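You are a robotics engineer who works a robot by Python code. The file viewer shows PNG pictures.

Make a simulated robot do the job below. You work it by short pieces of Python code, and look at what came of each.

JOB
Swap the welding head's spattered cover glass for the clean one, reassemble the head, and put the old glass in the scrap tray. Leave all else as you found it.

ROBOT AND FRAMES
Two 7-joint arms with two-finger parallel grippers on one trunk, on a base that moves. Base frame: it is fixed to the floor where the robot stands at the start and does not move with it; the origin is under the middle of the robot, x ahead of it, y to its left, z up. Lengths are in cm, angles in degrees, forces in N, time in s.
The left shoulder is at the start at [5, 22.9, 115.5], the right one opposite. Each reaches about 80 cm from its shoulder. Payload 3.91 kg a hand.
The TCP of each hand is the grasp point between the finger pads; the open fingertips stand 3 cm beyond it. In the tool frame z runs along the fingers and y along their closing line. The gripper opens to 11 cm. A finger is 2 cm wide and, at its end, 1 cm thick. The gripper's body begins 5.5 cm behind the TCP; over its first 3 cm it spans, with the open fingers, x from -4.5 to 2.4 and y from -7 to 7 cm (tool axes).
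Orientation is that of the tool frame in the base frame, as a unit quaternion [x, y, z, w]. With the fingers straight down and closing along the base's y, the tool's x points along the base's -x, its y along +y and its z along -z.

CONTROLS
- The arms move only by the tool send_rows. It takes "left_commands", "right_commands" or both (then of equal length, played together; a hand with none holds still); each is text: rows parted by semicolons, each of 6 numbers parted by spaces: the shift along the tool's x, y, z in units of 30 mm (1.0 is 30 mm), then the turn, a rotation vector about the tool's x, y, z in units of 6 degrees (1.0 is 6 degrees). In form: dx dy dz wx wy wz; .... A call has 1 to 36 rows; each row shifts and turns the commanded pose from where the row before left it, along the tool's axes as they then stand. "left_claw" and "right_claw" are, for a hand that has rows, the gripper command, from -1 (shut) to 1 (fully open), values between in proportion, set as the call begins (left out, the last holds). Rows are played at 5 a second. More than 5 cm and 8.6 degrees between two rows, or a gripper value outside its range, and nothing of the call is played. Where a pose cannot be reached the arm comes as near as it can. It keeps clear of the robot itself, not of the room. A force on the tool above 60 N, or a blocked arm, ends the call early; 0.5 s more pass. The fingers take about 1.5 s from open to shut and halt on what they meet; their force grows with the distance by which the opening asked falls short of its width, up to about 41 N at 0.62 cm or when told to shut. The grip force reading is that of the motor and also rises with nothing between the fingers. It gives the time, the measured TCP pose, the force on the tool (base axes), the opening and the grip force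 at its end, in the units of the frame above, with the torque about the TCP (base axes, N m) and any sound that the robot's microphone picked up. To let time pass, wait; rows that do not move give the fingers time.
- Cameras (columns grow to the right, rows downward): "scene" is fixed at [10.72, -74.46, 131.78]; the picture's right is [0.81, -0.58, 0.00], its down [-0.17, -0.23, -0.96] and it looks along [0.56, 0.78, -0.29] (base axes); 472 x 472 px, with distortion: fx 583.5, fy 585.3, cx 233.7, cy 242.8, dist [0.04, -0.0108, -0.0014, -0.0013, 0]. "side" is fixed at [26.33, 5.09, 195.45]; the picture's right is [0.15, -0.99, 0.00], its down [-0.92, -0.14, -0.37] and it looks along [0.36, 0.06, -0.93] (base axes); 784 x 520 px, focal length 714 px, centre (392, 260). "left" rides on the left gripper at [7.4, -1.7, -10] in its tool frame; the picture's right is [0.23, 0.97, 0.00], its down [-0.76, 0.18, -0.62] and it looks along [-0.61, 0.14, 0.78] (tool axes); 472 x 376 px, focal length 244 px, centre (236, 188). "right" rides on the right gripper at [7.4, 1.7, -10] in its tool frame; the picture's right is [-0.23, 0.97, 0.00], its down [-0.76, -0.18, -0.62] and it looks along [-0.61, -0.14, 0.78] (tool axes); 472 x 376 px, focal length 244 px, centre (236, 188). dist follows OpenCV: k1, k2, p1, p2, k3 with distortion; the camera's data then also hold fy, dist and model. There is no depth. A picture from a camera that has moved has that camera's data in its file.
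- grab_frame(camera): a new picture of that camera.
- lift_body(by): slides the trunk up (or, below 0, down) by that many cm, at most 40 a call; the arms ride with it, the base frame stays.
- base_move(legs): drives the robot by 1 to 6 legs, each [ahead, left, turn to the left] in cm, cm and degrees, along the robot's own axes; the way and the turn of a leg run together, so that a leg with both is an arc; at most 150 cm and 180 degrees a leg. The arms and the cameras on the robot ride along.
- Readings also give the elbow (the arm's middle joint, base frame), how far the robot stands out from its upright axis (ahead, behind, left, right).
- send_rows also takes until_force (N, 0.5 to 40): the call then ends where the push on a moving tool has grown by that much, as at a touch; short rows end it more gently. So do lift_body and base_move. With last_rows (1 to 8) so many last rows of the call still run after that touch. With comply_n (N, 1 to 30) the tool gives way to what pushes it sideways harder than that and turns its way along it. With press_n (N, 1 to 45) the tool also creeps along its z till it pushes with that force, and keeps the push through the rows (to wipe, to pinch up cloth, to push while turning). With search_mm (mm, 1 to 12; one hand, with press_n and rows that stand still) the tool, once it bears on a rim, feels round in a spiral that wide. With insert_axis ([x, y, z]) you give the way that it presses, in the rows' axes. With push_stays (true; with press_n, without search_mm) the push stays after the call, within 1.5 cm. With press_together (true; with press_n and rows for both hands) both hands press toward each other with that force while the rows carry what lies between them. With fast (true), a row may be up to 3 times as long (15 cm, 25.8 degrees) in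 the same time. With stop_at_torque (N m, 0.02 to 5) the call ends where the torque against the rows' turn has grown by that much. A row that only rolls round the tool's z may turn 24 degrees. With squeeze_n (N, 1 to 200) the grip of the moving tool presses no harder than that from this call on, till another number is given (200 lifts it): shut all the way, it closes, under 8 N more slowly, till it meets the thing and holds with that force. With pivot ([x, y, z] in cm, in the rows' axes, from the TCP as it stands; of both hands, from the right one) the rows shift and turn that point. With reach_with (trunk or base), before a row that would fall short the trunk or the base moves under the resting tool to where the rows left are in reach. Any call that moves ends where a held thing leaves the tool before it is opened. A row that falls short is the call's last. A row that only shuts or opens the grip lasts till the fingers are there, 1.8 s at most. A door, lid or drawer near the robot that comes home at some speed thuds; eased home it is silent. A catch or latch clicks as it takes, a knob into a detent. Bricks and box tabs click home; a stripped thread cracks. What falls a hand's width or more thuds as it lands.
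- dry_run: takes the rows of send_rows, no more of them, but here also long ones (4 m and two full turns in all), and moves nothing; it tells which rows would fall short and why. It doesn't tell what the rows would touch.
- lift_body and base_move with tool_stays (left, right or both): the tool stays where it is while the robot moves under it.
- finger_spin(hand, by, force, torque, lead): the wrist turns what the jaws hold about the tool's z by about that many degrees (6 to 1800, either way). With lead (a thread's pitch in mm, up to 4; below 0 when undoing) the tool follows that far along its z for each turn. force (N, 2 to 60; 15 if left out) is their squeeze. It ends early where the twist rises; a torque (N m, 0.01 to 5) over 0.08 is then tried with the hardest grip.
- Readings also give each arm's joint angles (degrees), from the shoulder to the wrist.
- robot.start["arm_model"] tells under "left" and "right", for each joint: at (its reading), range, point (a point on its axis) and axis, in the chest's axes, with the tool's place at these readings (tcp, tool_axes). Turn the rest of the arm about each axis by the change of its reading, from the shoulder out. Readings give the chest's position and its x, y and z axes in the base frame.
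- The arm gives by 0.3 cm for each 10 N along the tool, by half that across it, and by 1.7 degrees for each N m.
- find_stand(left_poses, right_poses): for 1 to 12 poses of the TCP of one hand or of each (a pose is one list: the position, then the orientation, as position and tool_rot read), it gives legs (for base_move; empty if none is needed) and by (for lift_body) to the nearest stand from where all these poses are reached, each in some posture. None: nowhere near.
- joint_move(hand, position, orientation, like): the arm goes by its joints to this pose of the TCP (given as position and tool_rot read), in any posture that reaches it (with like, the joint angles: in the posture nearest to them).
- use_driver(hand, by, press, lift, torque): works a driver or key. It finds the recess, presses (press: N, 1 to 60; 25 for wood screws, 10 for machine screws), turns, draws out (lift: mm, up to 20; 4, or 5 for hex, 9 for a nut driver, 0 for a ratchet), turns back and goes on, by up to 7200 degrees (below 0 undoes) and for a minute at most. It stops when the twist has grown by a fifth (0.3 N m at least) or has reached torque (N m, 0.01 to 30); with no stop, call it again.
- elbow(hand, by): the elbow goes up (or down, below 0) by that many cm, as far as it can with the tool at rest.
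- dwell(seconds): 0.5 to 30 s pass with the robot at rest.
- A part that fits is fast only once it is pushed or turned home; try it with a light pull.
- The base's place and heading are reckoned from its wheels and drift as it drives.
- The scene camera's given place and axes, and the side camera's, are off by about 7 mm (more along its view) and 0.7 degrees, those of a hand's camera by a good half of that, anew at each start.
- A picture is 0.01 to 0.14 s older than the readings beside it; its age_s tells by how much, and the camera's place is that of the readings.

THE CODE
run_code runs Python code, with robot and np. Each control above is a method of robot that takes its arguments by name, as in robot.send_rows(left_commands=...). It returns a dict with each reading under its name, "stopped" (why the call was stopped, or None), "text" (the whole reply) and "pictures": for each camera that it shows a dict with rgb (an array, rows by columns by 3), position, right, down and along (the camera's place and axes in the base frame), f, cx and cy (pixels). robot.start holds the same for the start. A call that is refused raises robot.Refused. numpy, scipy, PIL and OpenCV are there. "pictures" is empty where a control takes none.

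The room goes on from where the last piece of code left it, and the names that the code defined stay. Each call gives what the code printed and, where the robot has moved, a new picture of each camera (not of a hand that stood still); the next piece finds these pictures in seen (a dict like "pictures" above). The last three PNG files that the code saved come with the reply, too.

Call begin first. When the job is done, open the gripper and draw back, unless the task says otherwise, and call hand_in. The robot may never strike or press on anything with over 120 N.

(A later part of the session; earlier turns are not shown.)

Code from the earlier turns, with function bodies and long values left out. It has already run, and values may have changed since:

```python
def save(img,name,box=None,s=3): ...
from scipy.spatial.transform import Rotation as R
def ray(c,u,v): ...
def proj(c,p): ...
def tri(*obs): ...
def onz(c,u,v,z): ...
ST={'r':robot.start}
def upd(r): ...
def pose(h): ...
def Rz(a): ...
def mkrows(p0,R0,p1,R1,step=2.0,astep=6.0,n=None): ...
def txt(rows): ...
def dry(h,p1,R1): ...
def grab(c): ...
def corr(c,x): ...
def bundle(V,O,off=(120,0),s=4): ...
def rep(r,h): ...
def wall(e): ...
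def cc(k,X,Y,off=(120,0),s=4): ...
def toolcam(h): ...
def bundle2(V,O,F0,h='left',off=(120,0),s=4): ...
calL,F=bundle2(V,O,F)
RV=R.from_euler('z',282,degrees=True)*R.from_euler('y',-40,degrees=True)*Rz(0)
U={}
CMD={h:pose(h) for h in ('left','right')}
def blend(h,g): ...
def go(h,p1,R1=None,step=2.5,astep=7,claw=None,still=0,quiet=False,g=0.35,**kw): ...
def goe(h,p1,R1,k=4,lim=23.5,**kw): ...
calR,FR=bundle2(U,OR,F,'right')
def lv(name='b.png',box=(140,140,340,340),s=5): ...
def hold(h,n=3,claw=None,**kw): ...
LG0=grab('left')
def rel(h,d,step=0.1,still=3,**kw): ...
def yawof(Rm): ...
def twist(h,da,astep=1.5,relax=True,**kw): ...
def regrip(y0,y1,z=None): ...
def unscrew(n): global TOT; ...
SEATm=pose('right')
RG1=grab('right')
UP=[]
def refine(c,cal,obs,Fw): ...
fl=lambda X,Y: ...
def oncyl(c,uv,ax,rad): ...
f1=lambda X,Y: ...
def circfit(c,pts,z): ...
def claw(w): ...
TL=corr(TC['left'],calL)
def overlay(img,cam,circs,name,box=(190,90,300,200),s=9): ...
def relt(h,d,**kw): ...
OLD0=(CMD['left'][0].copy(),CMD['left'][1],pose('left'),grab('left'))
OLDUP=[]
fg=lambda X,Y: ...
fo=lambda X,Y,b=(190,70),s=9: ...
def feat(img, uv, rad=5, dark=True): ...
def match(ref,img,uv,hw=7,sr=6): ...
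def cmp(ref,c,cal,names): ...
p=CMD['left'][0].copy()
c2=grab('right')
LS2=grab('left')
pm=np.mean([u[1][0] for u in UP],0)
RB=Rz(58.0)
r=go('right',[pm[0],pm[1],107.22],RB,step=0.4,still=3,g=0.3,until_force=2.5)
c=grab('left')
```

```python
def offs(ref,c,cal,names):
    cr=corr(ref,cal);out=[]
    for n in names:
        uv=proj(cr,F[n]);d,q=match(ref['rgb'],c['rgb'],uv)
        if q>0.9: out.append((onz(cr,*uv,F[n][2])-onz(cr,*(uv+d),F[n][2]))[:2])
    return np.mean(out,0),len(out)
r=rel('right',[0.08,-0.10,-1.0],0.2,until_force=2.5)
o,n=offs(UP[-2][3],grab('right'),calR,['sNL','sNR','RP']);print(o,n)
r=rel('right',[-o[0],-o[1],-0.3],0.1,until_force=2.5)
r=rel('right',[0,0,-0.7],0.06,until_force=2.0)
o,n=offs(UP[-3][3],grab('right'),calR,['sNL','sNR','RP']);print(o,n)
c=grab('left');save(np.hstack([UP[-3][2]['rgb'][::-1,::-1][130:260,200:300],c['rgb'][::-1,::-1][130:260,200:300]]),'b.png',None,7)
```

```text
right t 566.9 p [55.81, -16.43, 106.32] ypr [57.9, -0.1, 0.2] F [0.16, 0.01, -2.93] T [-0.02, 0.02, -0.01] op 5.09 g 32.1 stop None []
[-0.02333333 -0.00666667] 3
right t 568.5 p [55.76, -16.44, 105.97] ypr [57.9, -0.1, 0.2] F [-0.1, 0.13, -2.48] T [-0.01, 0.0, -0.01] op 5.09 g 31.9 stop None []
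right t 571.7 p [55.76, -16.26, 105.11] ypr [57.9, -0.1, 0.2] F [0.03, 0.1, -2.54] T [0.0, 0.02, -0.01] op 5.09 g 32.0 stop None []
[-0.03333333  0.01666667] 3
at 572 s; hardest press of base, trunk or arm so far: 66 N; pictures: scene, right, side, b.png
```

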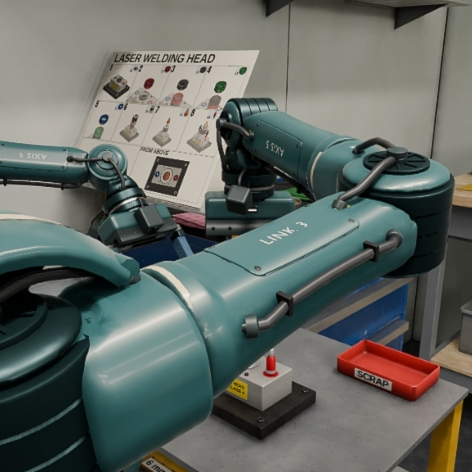

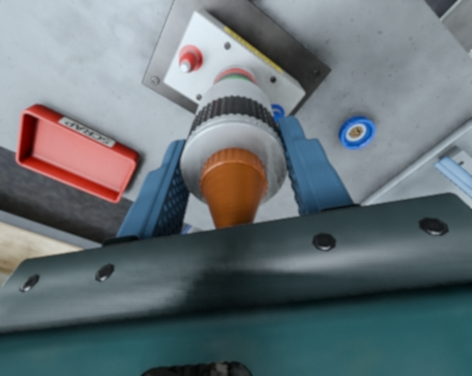

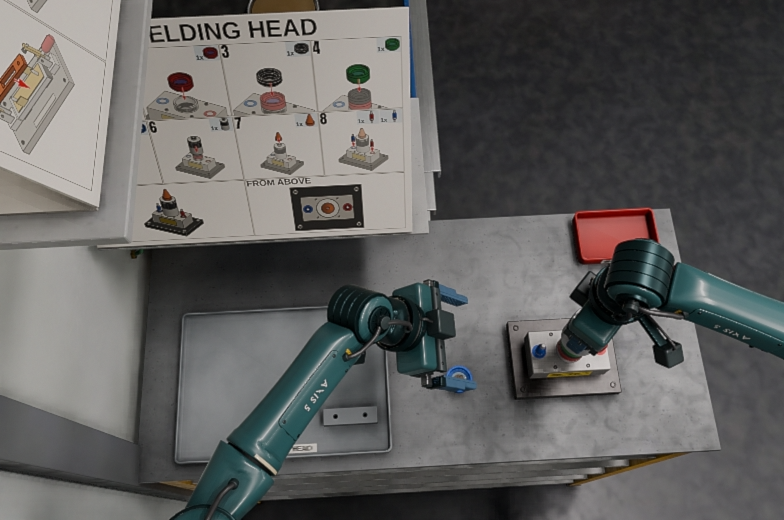

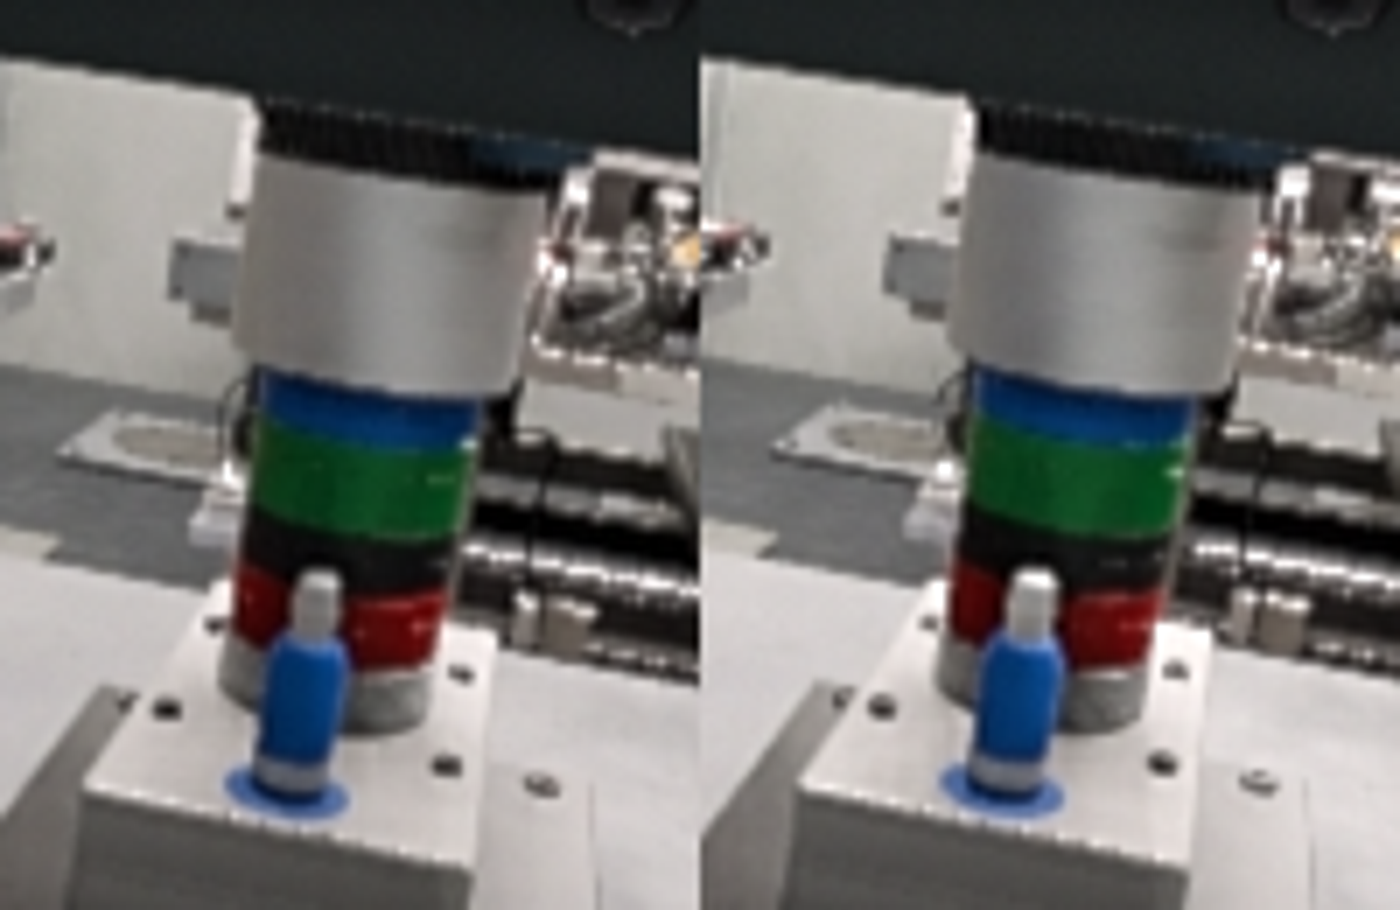

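```python
for k in (3,2,1,0):
    r=rel('right',[-0.7*o[0],-0.7*o[1],-1.0],0.12,until_force=2.5)
    o,n=offs(UP[k][3],grab('right'),calR,['sNL','sNR','RP']);print(o.round(3),n)
    if r['stopped']:break
if not r['stopped']:
    r=rel('right',[-0.7*o[0],-0.7*o[1],-1.1],0.1,until_force=2.5)
if not r['stopped']:
    r=rel('right',[0,0,-1.2],0.05,until_force=4)
r=hold('right',3)
print(SEATm[0])
cmp(RG1,grab('right'),calR,['sNL','sNR','RP'])
lv()
```

```text
right t 574.3 p [55.97, -16.37, 104.27] ypr [57.9, -0.1, 0.2] F [-0.02, -0.17, -2.64] T [-0.01, -0.01, -0.04] op 5.09 g 31.3 stop None []
[ 0.06  -0.003] 3
right t 575.8 p [55.81, -16.34, 103.92] ypr [57.9, -0.1, 0.2] F [-0.4, -0.5, -2.8] T [0.06, 0.01, -0.01] op 5.09 g 30.8 stop stopped in row 5 (right hand): the force on the tool changed by as much as was asked; the commanded pose now lies on the row's line, as far along as the tool got ["stopped in row 5 (right hand): the force on the tool changed by as much as was asked; the commanded pose now lies on the row's line, as far along as the tool got"]
[0.15 0.07] 3
right t 576.4 p [55.8, -16.35, 103.95] ypr [57.9, -0.1, 0.2] F [-0.27, -0.12, -2.12] T [-0.03, 0.03, 0.0] op 5.09 g 30.9 stop None []
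[ 55.86 -16.29  99.4 ]
sNL [279.8 102. ] [-5.17  6.  ] 0.51 world shift of hand [-0.53 -0.07  0.  ]
sNR [221.2  59.7] [-1.83  3.17] 0.63 world shift of hand [-0.21 -0.04  0.  ]
RP [161.5  92.2] [-6.  6.] 0.35 world shift of hand [-0.5   0.05  0.  ]
at 576 s; hardest press of base, trunk or arm so far: 66 N; pictures: scene, right, side, b.png
```

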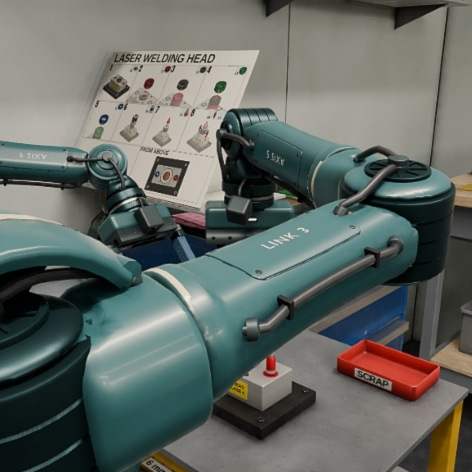

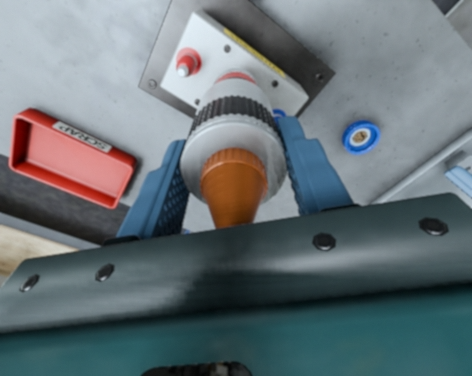

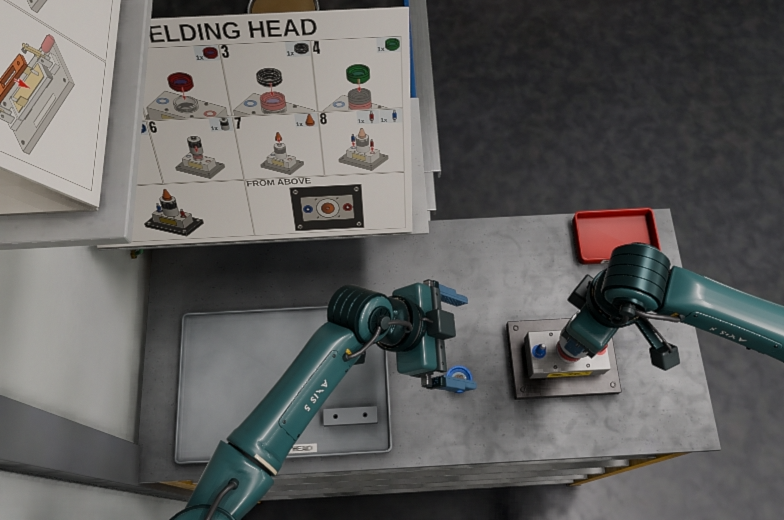

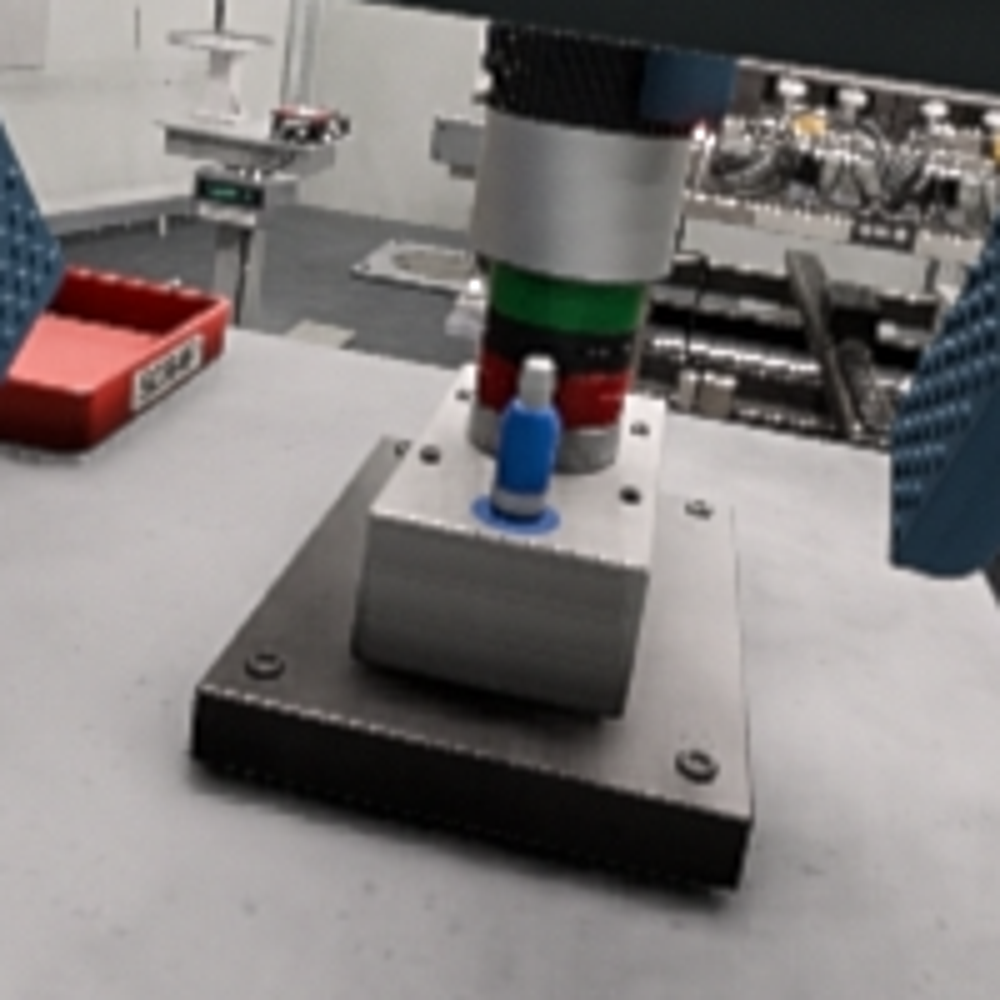

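```python
p=CMD['right'][0]
r=go('right',[p[0],p[1],103.23],CMD['right'][1],step=0.05,still=3,g=0,until_force=3)
o,n=offs(UP[2][3],grab('right'),calR,['sNL','sNR','RP']);print(o.round(3),n)
if not r['stopped']:
  for k in (1,0):
    r=rel('right',[-0.6*o[0],-0.6*o[1],-1.0],0.07,until_force=3)
    o,n=offs(UP[k][3],grab('right'),calR,['sNL','sNR','RP']);print(o.round(3),n)
    if r['stopped']:break
lv()
```

```text
right t 580.0 p [55.92, -16.42, 103.23] ypr [57.9, -0.1, 0.2] F [-0.12, -0.17, -2.51] T [-0.02, 0.02, 0.02] op 5.09 g 31.1 stop None []
[ 0.027 -0.   ] 3
right t 583.8 p [55.89, -16.23, 102.07] ypr [57.9, -0.1, 0.2] F [-0.08, -0.23, -2.85] T [-0.01, -0.01, 0.02] op 5.09 g 31.6 stop None []
[-0.027 -0.017] 3
right t 587.6 p [55.66, -16.33, 101.24] ypr [57.9, -0.1, 0.2] F [-0.27, -0.01, -1.9] T [0.02, 0.05, 0.0] op 5.09 g 31.6 stop None []
[-0.01   0.023] 3
at 588 s; hardest press of base, trunk or arm so far: 66 N; pictures: scene, right, side, b.png
```

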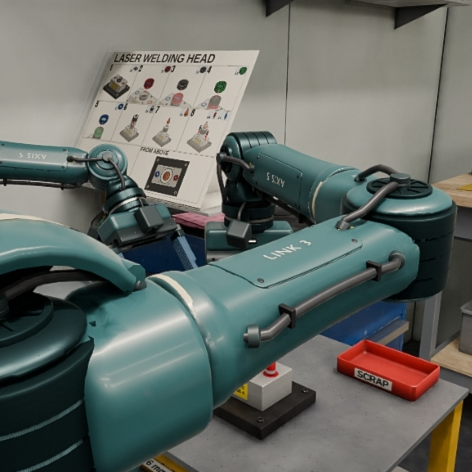

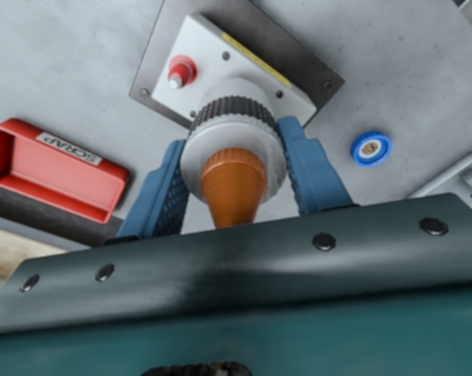

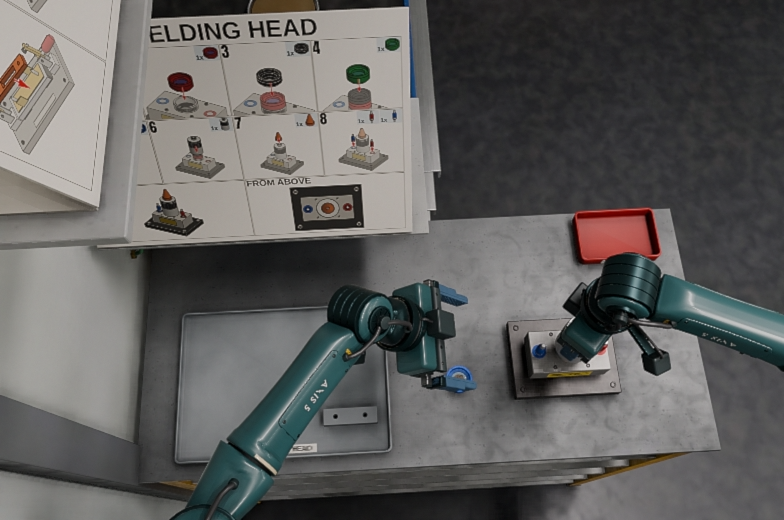

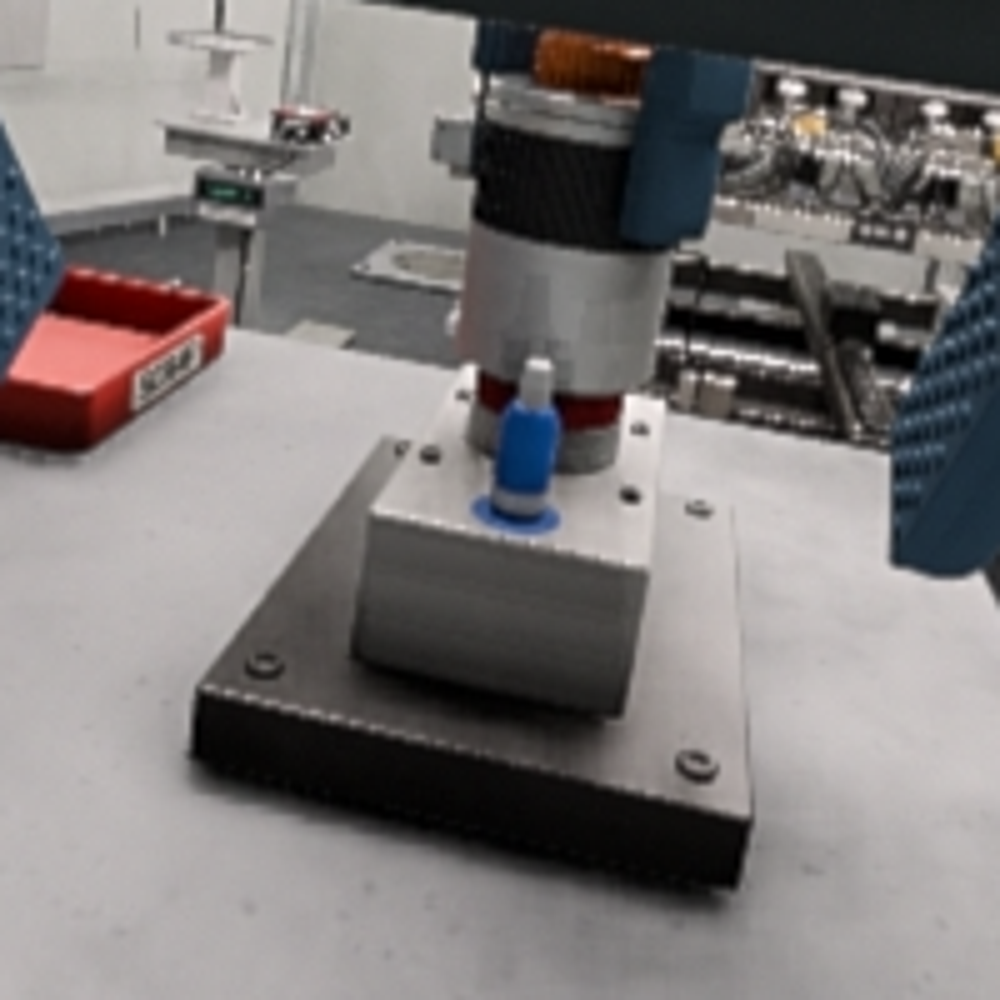

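```python
r=rel('right',[0,0,-1.3],0.07,until_force=3.5)
if not r['stopped']:
    r=rel('right',[0,0,-1.0],0.04,until_force=5)
r=hold('right',3)
print(SEATm[0])
cmp(RG1,grab('right'),calR,['sNL','sNR','RP'])
lv()
```

```text
right t 592.2 p [55.64, -16.35, 99.8] ypr [57.9, -0.1, 0.2] F [-0.35, 0.3, -2.32] T [0.02, 0.06, -0.01] op 5.09 g 31.5 stop None []
right t 594.7 p [55.68, -16.5, 99.4] ypr [58.1, -0.1, 0.1] F [-0.9, -0.2, -3.0] T [-0.08, 0.06, 0.0] op 5.11 g 31.4 stop stopped in row 10 (right hand): the force on the tool changed by as much as was asked; the commanded pose now lies on the row's line, as far along as the tool got ["stopped in row 10 (right hand): the force on the tool changed by as much as was asked; the commanded pose now lies on the row's line, as far along as the tool got"]
right t 595.3 p [55.68, -16.5, 99.4] ypr [58.1, -0.1, 0.1] F [-1.43, 0.94, -2.98] T [-0.12, 0.01, -0.01] op 5.11 g 31.1 stop None []
[ 55.86 -16.29  99.4 ]
sNL [279.8 102. ] [-0.33  0.5 ] 0.99 world shift of hand [-0.04 -0.01  0.  ]
sNR [221.2  59.7] [-0.33  0.83] 1.0 world shift of hand [-0.05 -0.01  0.  ]
RP [161.5  92.2] [0.   0.83] 1.0 world shift of hand [-0.04 -0.03  0.  ]
at 595 s; hardest press of base, trunk or arm so far: 66 N; pictures: scene, right, side, b.png
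```

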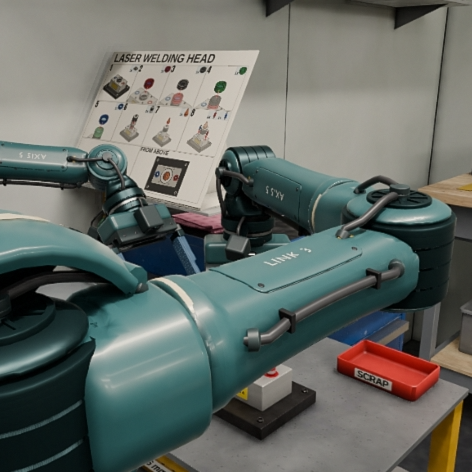

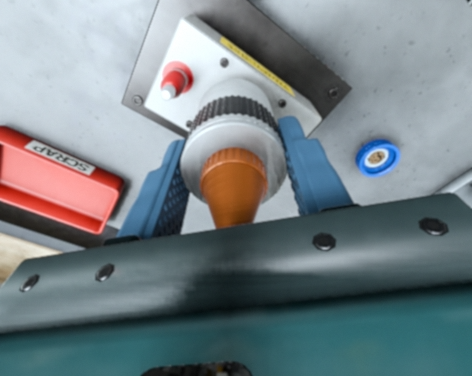

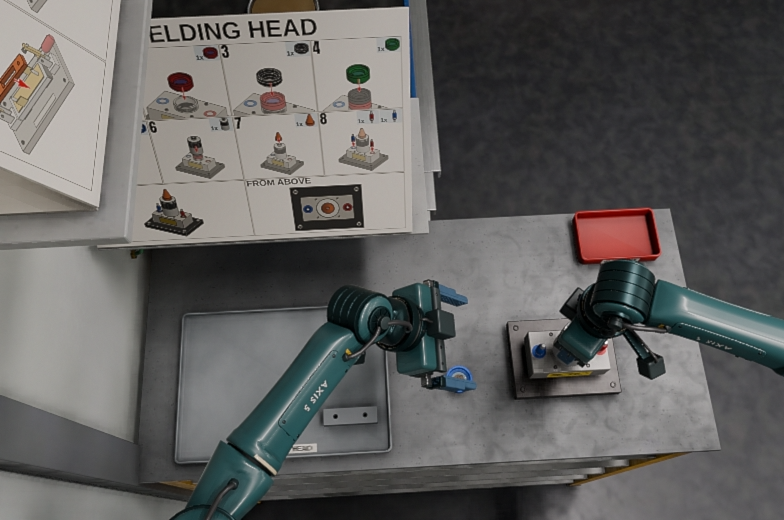

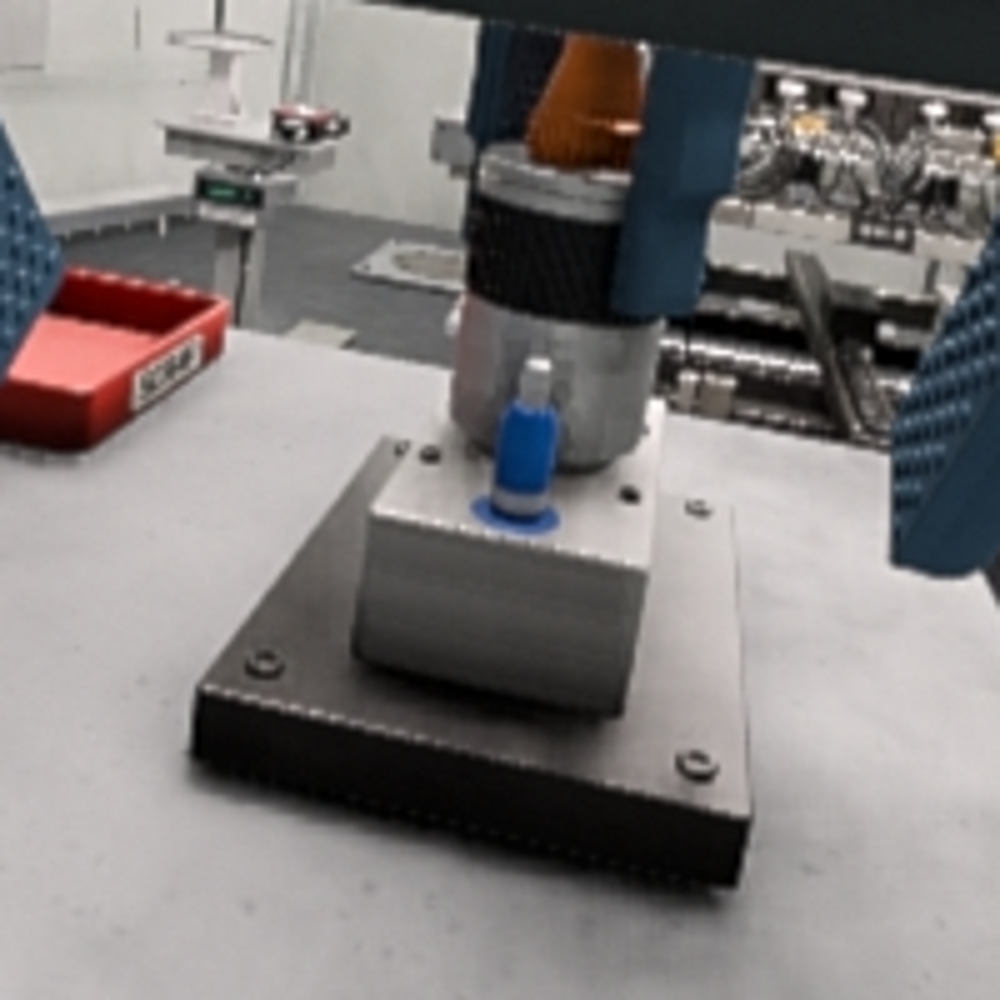

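```python
r=rel('right',[0,0.02,-0.2],0.05)
SCR=0
def screw(n,da=30,fz=2.0,tq=0.3,astep=3):
    global SCR
    for i in range(n):
        p,Rm=CMD['right']
        f=np.array(ST['r'].get('right_mean force',[0,0,fz]))
        dp=np.clip((f-[0,0,fz])*[0.007,0.007,0.015],-0.06,0.06)+[0,0,-0.15*da/360]
        y0=yawof(Rm)
        r=go('right',p+dp,R.from_euler('z',-da,degrees=True)*Rm,astep=astep,still=3,g=0,quiet=True,stop_at_torque=tq)
        SCR+=(y0-yawof(CMD['right'][1])+90)%360-90
        snd=[l for l in r['text'].split('\n') if not l.startswith(('left_','right_','time','trunk','robot x','stands','chest','at ','hardest','stops so','left joints','right joints'))]
        print(round(SCR,1),'yaw',round(yawof(CMD['right'][1]),1),CMD['right'][0].round(2),r['right_position'],r.get('right_mean force'),r['right_wrist_torque'],r['right_opening'],snd)
        if r['stopped']:return r
    return r
r=screw(4)
r=rel('right',[0,0,0.45],0.09)
r=rel('right',[0,0,-0.45],0.09)
lv()
```

```text
right t 597.0 p [55.68, -16.5, 99.4] ypr [58.1, -0.1, 0.1] F [-2.26, 1.12, 0.92] T [-0.12, 0.04, -0.02] op 5.11 g 31.4 stop None []
30.0 yaw 28.1 [ 55.66 -16.47  99.17] [55.67, -16.49, 99.38] [-3.27, -0.33, 0.67] [-0.03, 0.01, 0.06] 5.11 []
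60.0 yaw -1.9 [ 55.64 -16.47  99.14] [55.66, -16.47, 99.37] [-2.87, 1.09, 0.77] [-0.03, 0.04, 0.07] 5.11 []
90.0 yaw -31.9 [ 55.62 -16.47  99.11] [55.67, -16.45, 99.36] [-1.91, 2.45, 1.44] [-0.27, 0.17, 0.11] 5.11 []
120.0 yaw -61.9 [ 55.61 -16.45  99.09] [55.75, -16.29, 99.32] [-1.77, 2.14, -0.42] [-0.22, 0.22, 0.06] 5.11 []
right t 609.7 p [55.75, -16.29, 99.32] ypr [-61.8, -0.1, 0.1] F [-1.76, 2.59, -8.44] T [-0.2, 0.06, 0.06] op 5.11 g 30.4 stop None []
right t 611.6 p [55.75, -16.29, 99.32] ypr [-61.8, 0.1, 0.1] F [-2.01, 1.74, 1.18] T [-0.26, 0.23, 0.04] op 5.11 g 31.3 stop None []
at 612 s; hardest press of base, trunk or arm so far: 66 N; pictures: scene, right, side, b.png
```

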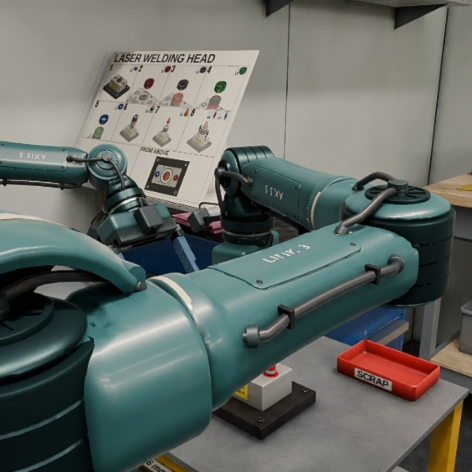

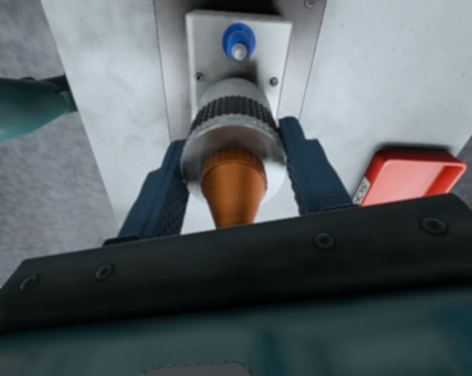

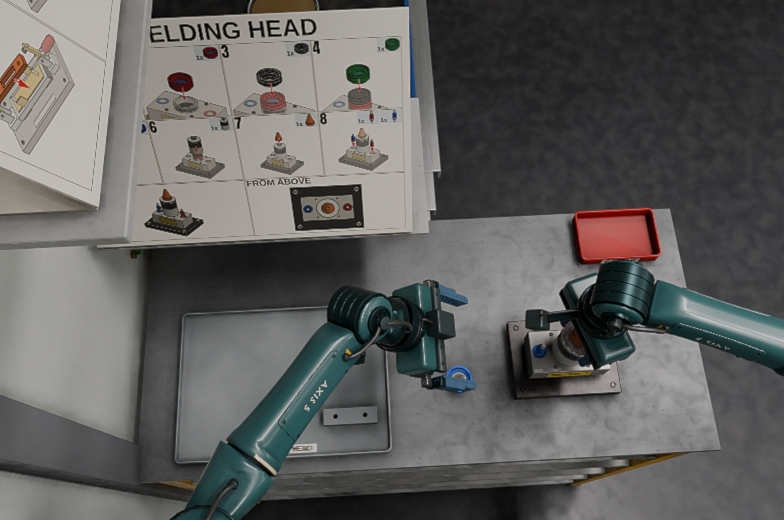

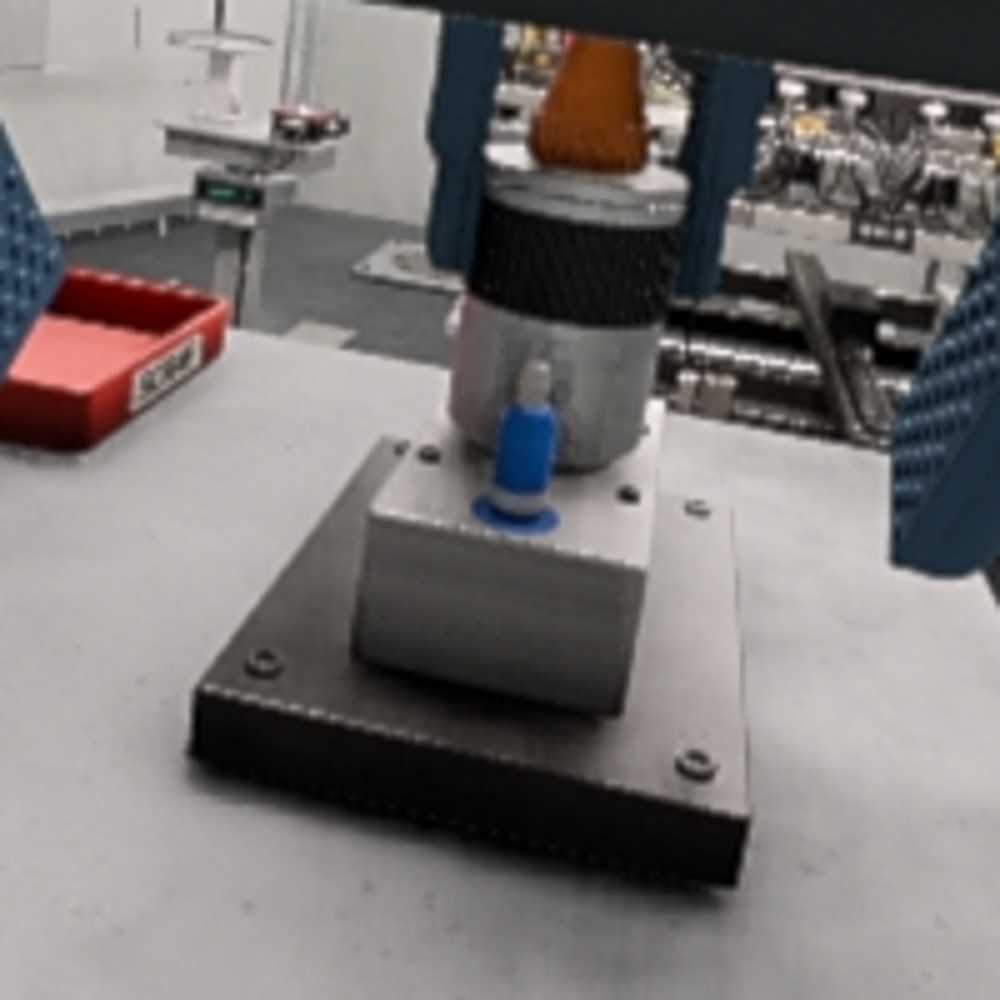

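```python
def regrip2(y1):
    r=hold('right',4,claw=0.2)
    blend('right',0.7)
    y0=yawof(CMD['right'][1]);y0=y0-360 if y0>90 else y0
    p=np.r_[55.75,-16.31,99.25]
    r=go('right',p,Rz((y0+y1)/2),astep=8,g=0.3,quiet=True)
    r=go('right',p,Rz(y1),astep=8,still=2,g=0.3,quiet=True)
    r=hold('right',8,claw=-1,squeeze_n=35)
    r=hold('right',3)
r=screw(4,astep=4)
for j in range(3):
    if r['stopped']:break
    regrip2(58)
    r=screw(4,da=60,fz=1.5,astep=5)
lv()
```

```text
150.0 yaw -91.9 [ 55.59 -16.44  99.06] [55.77, -16.29, 99.3] [-2.96, 1.29, -0.56] [-0.05, 0.02, 0.05] 5.11 []
180.0 yaw -121.9 [ 55.57 -16.43  99.01] [55.78, -16.29, 99.29] [-3.13, 1.5, 1.49] [-0.09, 0.03, 0.03] 5.11 []
210.0 yaw -151.9 [ 55.55 -16.42  98.99] [55.8, -16.3, 99.28] [-2.63, 1.28, 1.65] [-0.03, -0.01, 0.03] 5.11 []
240.0 yaw 178.1 [ 55.53 -16.41  98.97] [55.8, -16.32, 99.27] [-2.86, 1.3, 1.58] [-0.06, 0.02, 0.02] 5.11 []
right t 622.4 p [55.8, -16.31, 99.27] ypr [178.1, 0.1, 0.2] F [-0.26, 0.18, -0.65] T [-0.01, -0.03, -0.03] op 6.59 g 0.2 stop None []
right t 631.6 p [55.72, -16.4, 99.14] ypr [58.1, -0.4, 0.0] F [-1.56, 1.08, -0.06] T [-0.05, -0.03, -0.02] op 5.2 g 32.8 stop None []
right t 632.3 p [55.72, -16.4, 99.14] ypr [58.1, -0.4, 0.0] F [-2.5, 1.28, -0.02] T [0.01, 0.0, -0.02] op 5.2 g 32.5 stop None []
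300.0 yaw -2.0 [ 55.75 -16.33  99.2 ] [55.72, -16.41, 99.12] [-2.0, 1.57, -0.03] [-0.01, -0.01, 0.07] 5.2 []
360.0 yaw -62.0 [ 55.74 -16.31  99.15] [55.71, -16.42, 99.09] [-2.12, 1.51, 0.23] [0.01, 0.0, 0.06] 5.2 []
420.0 yaw -122.0 [ 55.72 -16.3   99.1 ] [55.75, -16.32, 99.06] [-2.33, 1.12, -0.14] [0.03, 0.0, 0.06] 5.2 []
480.0 yaw 178.0 [ 55.71 -16.3   99.05] [55.74, -16.31, 99.03] [-2.4, 1.57, 0.16] [0.02, -0.06, 0.04] 5.2 []
right t 646.1 p [55.95, -16.4, 99.21] ypr [177.8, -0.3, 0.0] F [-0.62, 0.45, -0.54] T [-0.03, -0.02, 0.01] op 6.54 g 0.1 stop None []
right t 655.8 p [55.68, -16.39, 99.41] ypr [57.9, 0.2, -0.0] F [1.85, -0.97, -0.09] T [0.01, 0.01, 0.02] op 5.14 g 31.7 stop None []
right t 656.5 p [55.68, -16.39, 99.41] ypr [57.9, 0.2, -0.0] F [2.1, -1.65, 0.29] T [-0.03, 0.01, 0.03] op 5.14 g 31.6 stop None []
540.0 yaw -2.0 [ 55.72 -16.33  99.25] [55.73, -16.29, 99.21] [1.76, -1.63, 0.32] [0.01, 0.01, 0.04] 5.14 []
600.0 yaw -62.0 [ 55.73 -16.34  99.21] [55.73, -16.28, 99.18] [2.18, -1.39, 0.05] [0.02, -0.02, 0.08] 5.14 []
660.0 yaw -122.0 [ 55.74 -16.35  99.17] [55.74, -16.28, 99.16] [3.98, 0.49, 0.02] [-0.01, 0.03, 0.0] 5.14 []
720.0 yaw 178.0 [ 55.77 -16.35  99.12] [55.76, -16.21, 99.15] [2.2, -1.82, 0.19] [0.0, -0.03, 0.03] 5.14 []
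right t 670.1 p [55.62, -16.36, 99.39] ypr [177.8, 0.2, -0.1] F [0.32, -0.41, -0.9] T [0.01, 0.04, 0.0] op 6.56 g 0.0 stop None []
right t 679.8 p [55.81, -16.22, 99.35] ypr [58.3, -0.1, -0.1] F [0.08, -0.02, -0.13] T [0.02, 0.01, 0.0] op 5.1 g 32.1 stop None []
right t 680.5 p [55.81, -16.22, 99.35] ypr [58.3, -0.1, -0.1] F [0.21, 0.14, -0.44] T [0.0, 0.03, -0.03] op 5.1 g 32.0 stop None []
780.0 yaw -1.9 [ 55.77 -16.28  99.23] [55.84, -16.28, 99.33] [2.35, -1.34, 0.39] [0.02, 0.04, 0.03] 5.1 []
840.0 yaw -61.9 [ 55.78 -16.29  99.19] [55.88, -16.39, 99.24] [0.52, -4.04, 0.04] [0.02, 0.02, 0.03] 5.1 []
900.0 yaw -121.9 [ 55.79 -16.32  99.14] [55.67, -16.33, 99.34] [-2.78, -4.96, -0.23] [0.1, -0.07, 0.06] 5.1 []
960.0 yaw 178.1 [ 55.77 -16.35  99.09] [55.78, -16.34, 99.24] [-1.32, -2.78, -0.11] [0.04, -0.01, 0.06] 5.1 []
at 693 s; hardest press of base, trunk or arm so far: 66 N; pictures: scene, right, side, b.png
```

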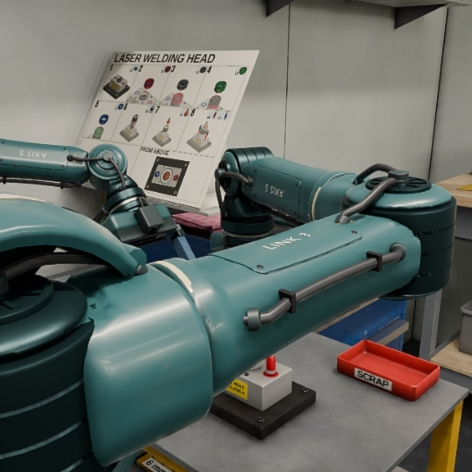

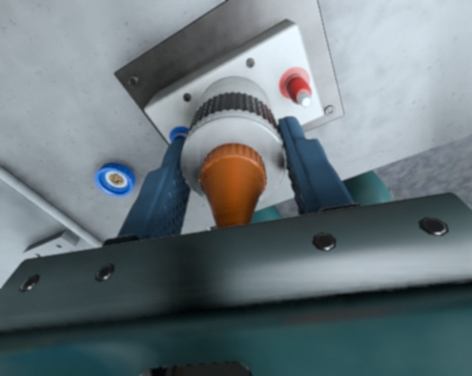

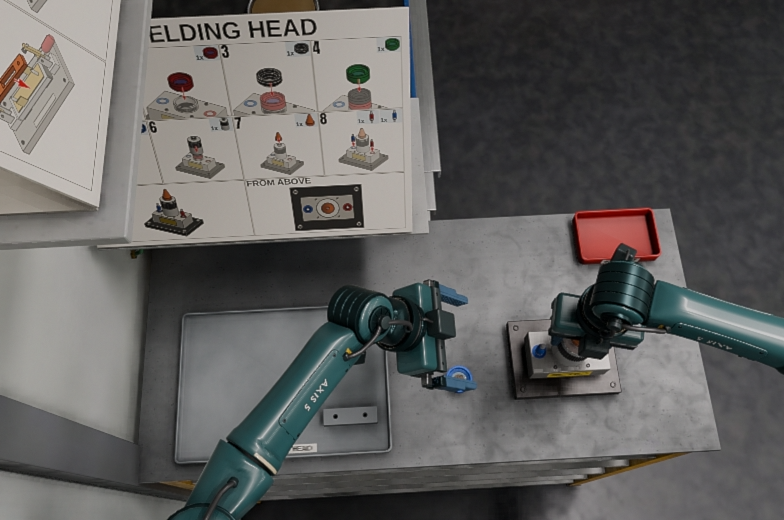

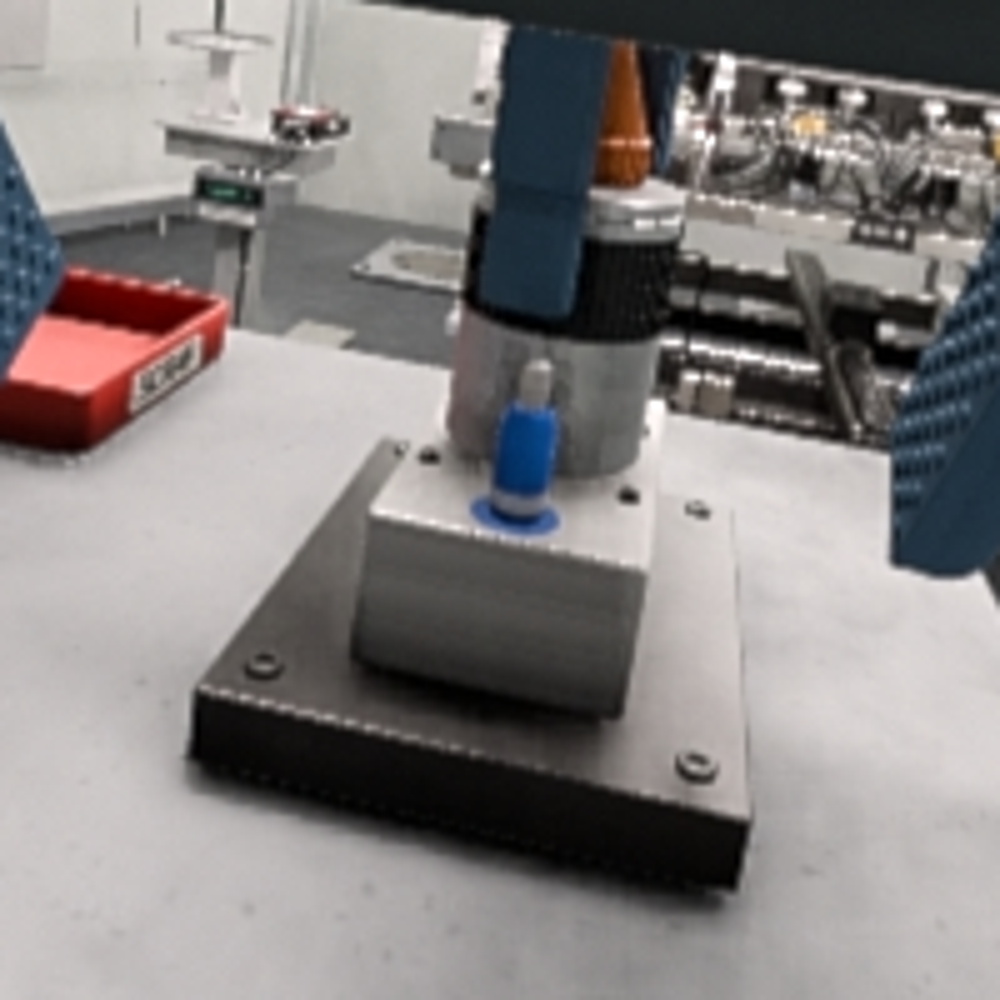

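```python
regrip2(58)
r=screw(2,da=35,fz=1.0,astep=3)
for i in range(16):
    if r['stopped']:break
    r=screw(1,da=4,fz=1.0,astep=1,tq=0.45)
    if r['right_wrist_torque'][2]>0.42:break
lv()
```

```text
right t 694.1 p [55.68, -16.3, 99.48] ypr [178.1, -0.1, -0.1] F [-0.14, -0.55, -0.33] T [-0.01, 0.02, 0.0] op 6.57 g 0.1 stop None []
right t 703.3 p [55.96, -16.27, 99.37] ypr [57.9, -0.1, -0.2] F [0.09, 0.02, -0.05] T [0.0, 0.03, 0.03] op 5.15 g 32.3 stop None []
right t 704.0 p [55.96, -16.27, 99.37] ypr [57.9, -0.1, -0.2] F [0.23, -0.1, -0.1] T [-0.01, 0.04, -0.02] op 5.15 g 32.2 stop None []
995.0 yaw 23.0 [ 55.81 -16.29  99.25] [56.0, -16.31, 99.35] [0.06, -0.18, 0.22] [-0.01, 0.0, 0.02] 5.15 []
1030.0 yaw -12.0 [ 55.81 -16.29  99.23] [55.82, -16.34, 99.17] [2.04, -1.38, -0.34] [0.01, -0.02, 0.09] 5.15 []
1034.0 yaw -16.0 [ 55.82 -16.3   99.2 ] [55.82, -16.34, 99.16] [0.53, -4.49, 0.2] [0.02, 0.02, 0.05] 5.15 []
1038.0 yaw -20.0 [ 55.83 -16.34  99.19] [55.81, -16.35, 99.16] [2.38, -1.18, 0.17] [0.0, 0.03, 0.05] 5.15 []
1042.0 yaw -24.0 [ 55.84 -16.34  99.18] [55.81, -16.36, 99.16] [2.14, -1.78, 0.23] [0.02, 0.02, 0.09] 5.15 []
1046.0 yaw -28.0 [ 55.86 -16.36  99.16] [55.81, -16.36, 99.16] [2.34, -1.38, 0.27] [-0.02, -0.02, 0.05] 5.15 []
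1050.0 yaw -32.0 [ 55.88 -16.37  99.15] [55.81, -16.37, 99.16] [2.6, -1.56, -0.03] [0.04, 0.03, 0.08] 5.15 []
1054.0 yaw -36.0 [ 55.89 -16.38  99.13] [55.8, -16.38, 99.16] [2.79, -1.69, 0.13] [-0.03, 0.02, 0.09] 5.15 []
1058.0 yaw -40.0 [ 55.91 -16.39  99.12] [55.8, -16.38, 99.15] [0.38, 0.06, -0.11] [-0.03, 0.01, 0.11] 5.15 []
1062.0 yaw -44.0 [ 55.92 -16.39  99.1 ] [55.79, -16.39, 99.15] [2.08, -0.79, 0.55] [0.0, -0.01, 0.26] 5.15 []
1066.0 yaw -48.0 [ 55.93 -16.39  99.09] [55.79, -16.39, 99.15] [2.55, -1.27, 2.22] [-0.03, 0.03, 0.25] 5.15 []
1070.0 yaw -52.0 [ 55.95 -16.4   99.11] [55.79, -16.39, 99.15] [0.44, -0.41, -0.02] [-0.03, 0.03, 0.32] 5.15 []
1074.0 yaw -56.0 [ 55.95 -16.41  99.09] [55.57, -16.31, 99.18] [0.46, -0.58, 1.42] [-0.05, -0.05, 0.35] 5.15 []
1078.0 yaw -60.0 [ 55.95 -16.41  99.1 ] [55.57, -16.31, 99.17] [-1.03, -2.95, 0.31] [0.04, -0.01, 0.38] 5.15 []
1082.0 yaw -64.0 [ 55.95 -16.43  99.08] [55.53, -16.26, 99.17] [-0.03, 0.19, -0.33] [0.05, -0.01, 0.64] 5.18 []
at 731 s; hardest press of base, trunk or arm so far: 66 N; pictures: scene, right, side, b.png
```

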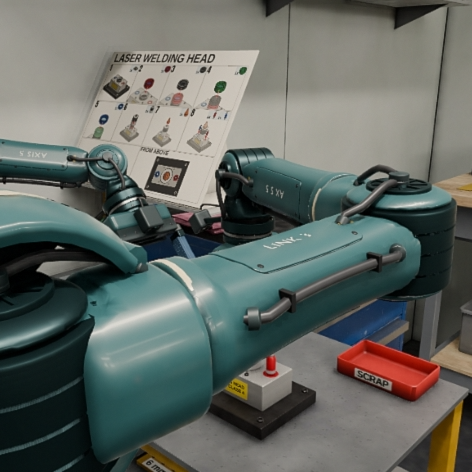

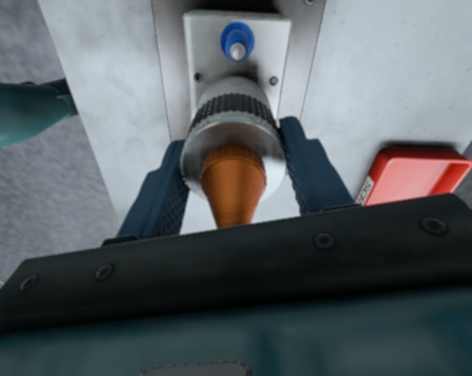

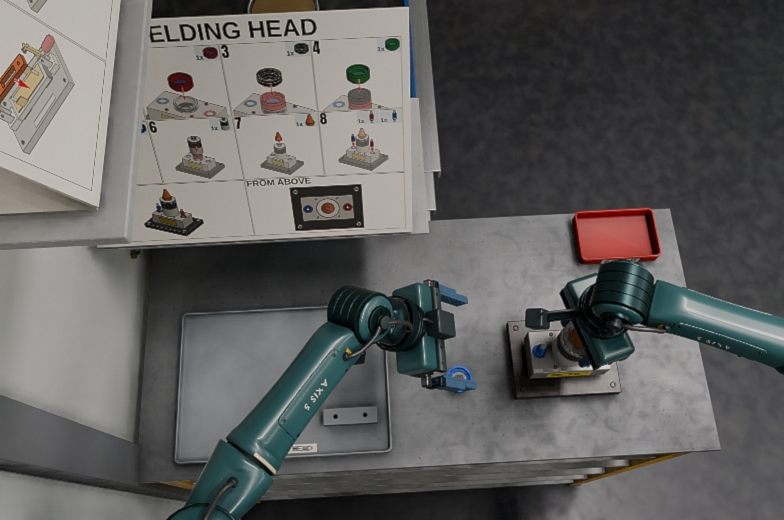

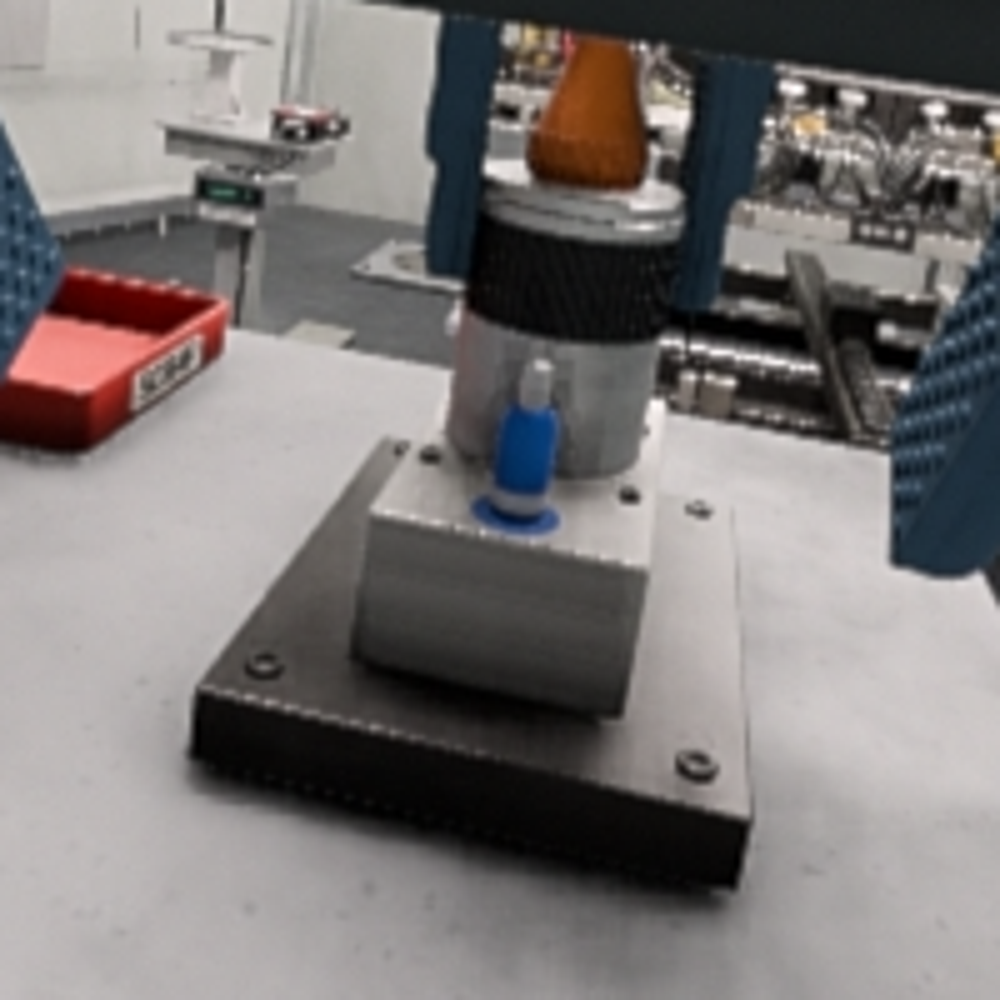

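```python
p,Rm=CMD['right']
r=go('right',p,R.from_euler('z',0.8,degrees=True)*Rm,still=3,g=0)
r=hold('right',5,claw=0.5,squeeze_n=200)
blend('right',0.7)
r=rel('right',[0,0,11],1.0,until_force=4)
r=go('right',[55.79,-16.38,110],Rz(12),claw=1,still=3)
c=grab('right');save(np.hstack([U['a']['rgb'][0:160,140:320],c['rgb'][0:160,140:320]]),'a.png',None,4)
c=grab('left');save(np.hstack([LG0['rgb'][::-1,::-1][140:300,190:310],c['rgb'][::-1,::-1][140:300,190:310]]),'b.png',None,6)
```

```text
right t 731.6 p [55.53, -16.26, 99.17] ypr [-62.8, 0.0, 0.0] F [0.4, 0.26, 0.18] T [0.02, -0.01, 0.31] op 5.18 g 32.2 stop None []
right t 733.2 p [55.53, -16.26, 99.17] ypr [-63.3, 0.0, 0.0] F [0.07, 0.01, 0.29] T [0.01, 0.02, 0.01] op 8.25 g 0.0 stop None []
right t 738.4 p [55.7, -16.36, 110.15] ypr [-63.3, 0.0, 0.0] F [0.01, -0.32, -0.22] T [-0.02, 0.02, 0.04] op 8.25 g 0.1 stop None []
right t 741.3 p [55.99, -16.41, 109.89] ypr [12.0, -0.1, 0.1] F [-0.09, 0.01, -0.24] T [-0.01, -0.03, -0.01] op 10.95 g 0.1 stop None []
at 741 s; hardest press of base, trunk or arm so far: 66 N; pictures: scene, right, side, a.png, b.png
```

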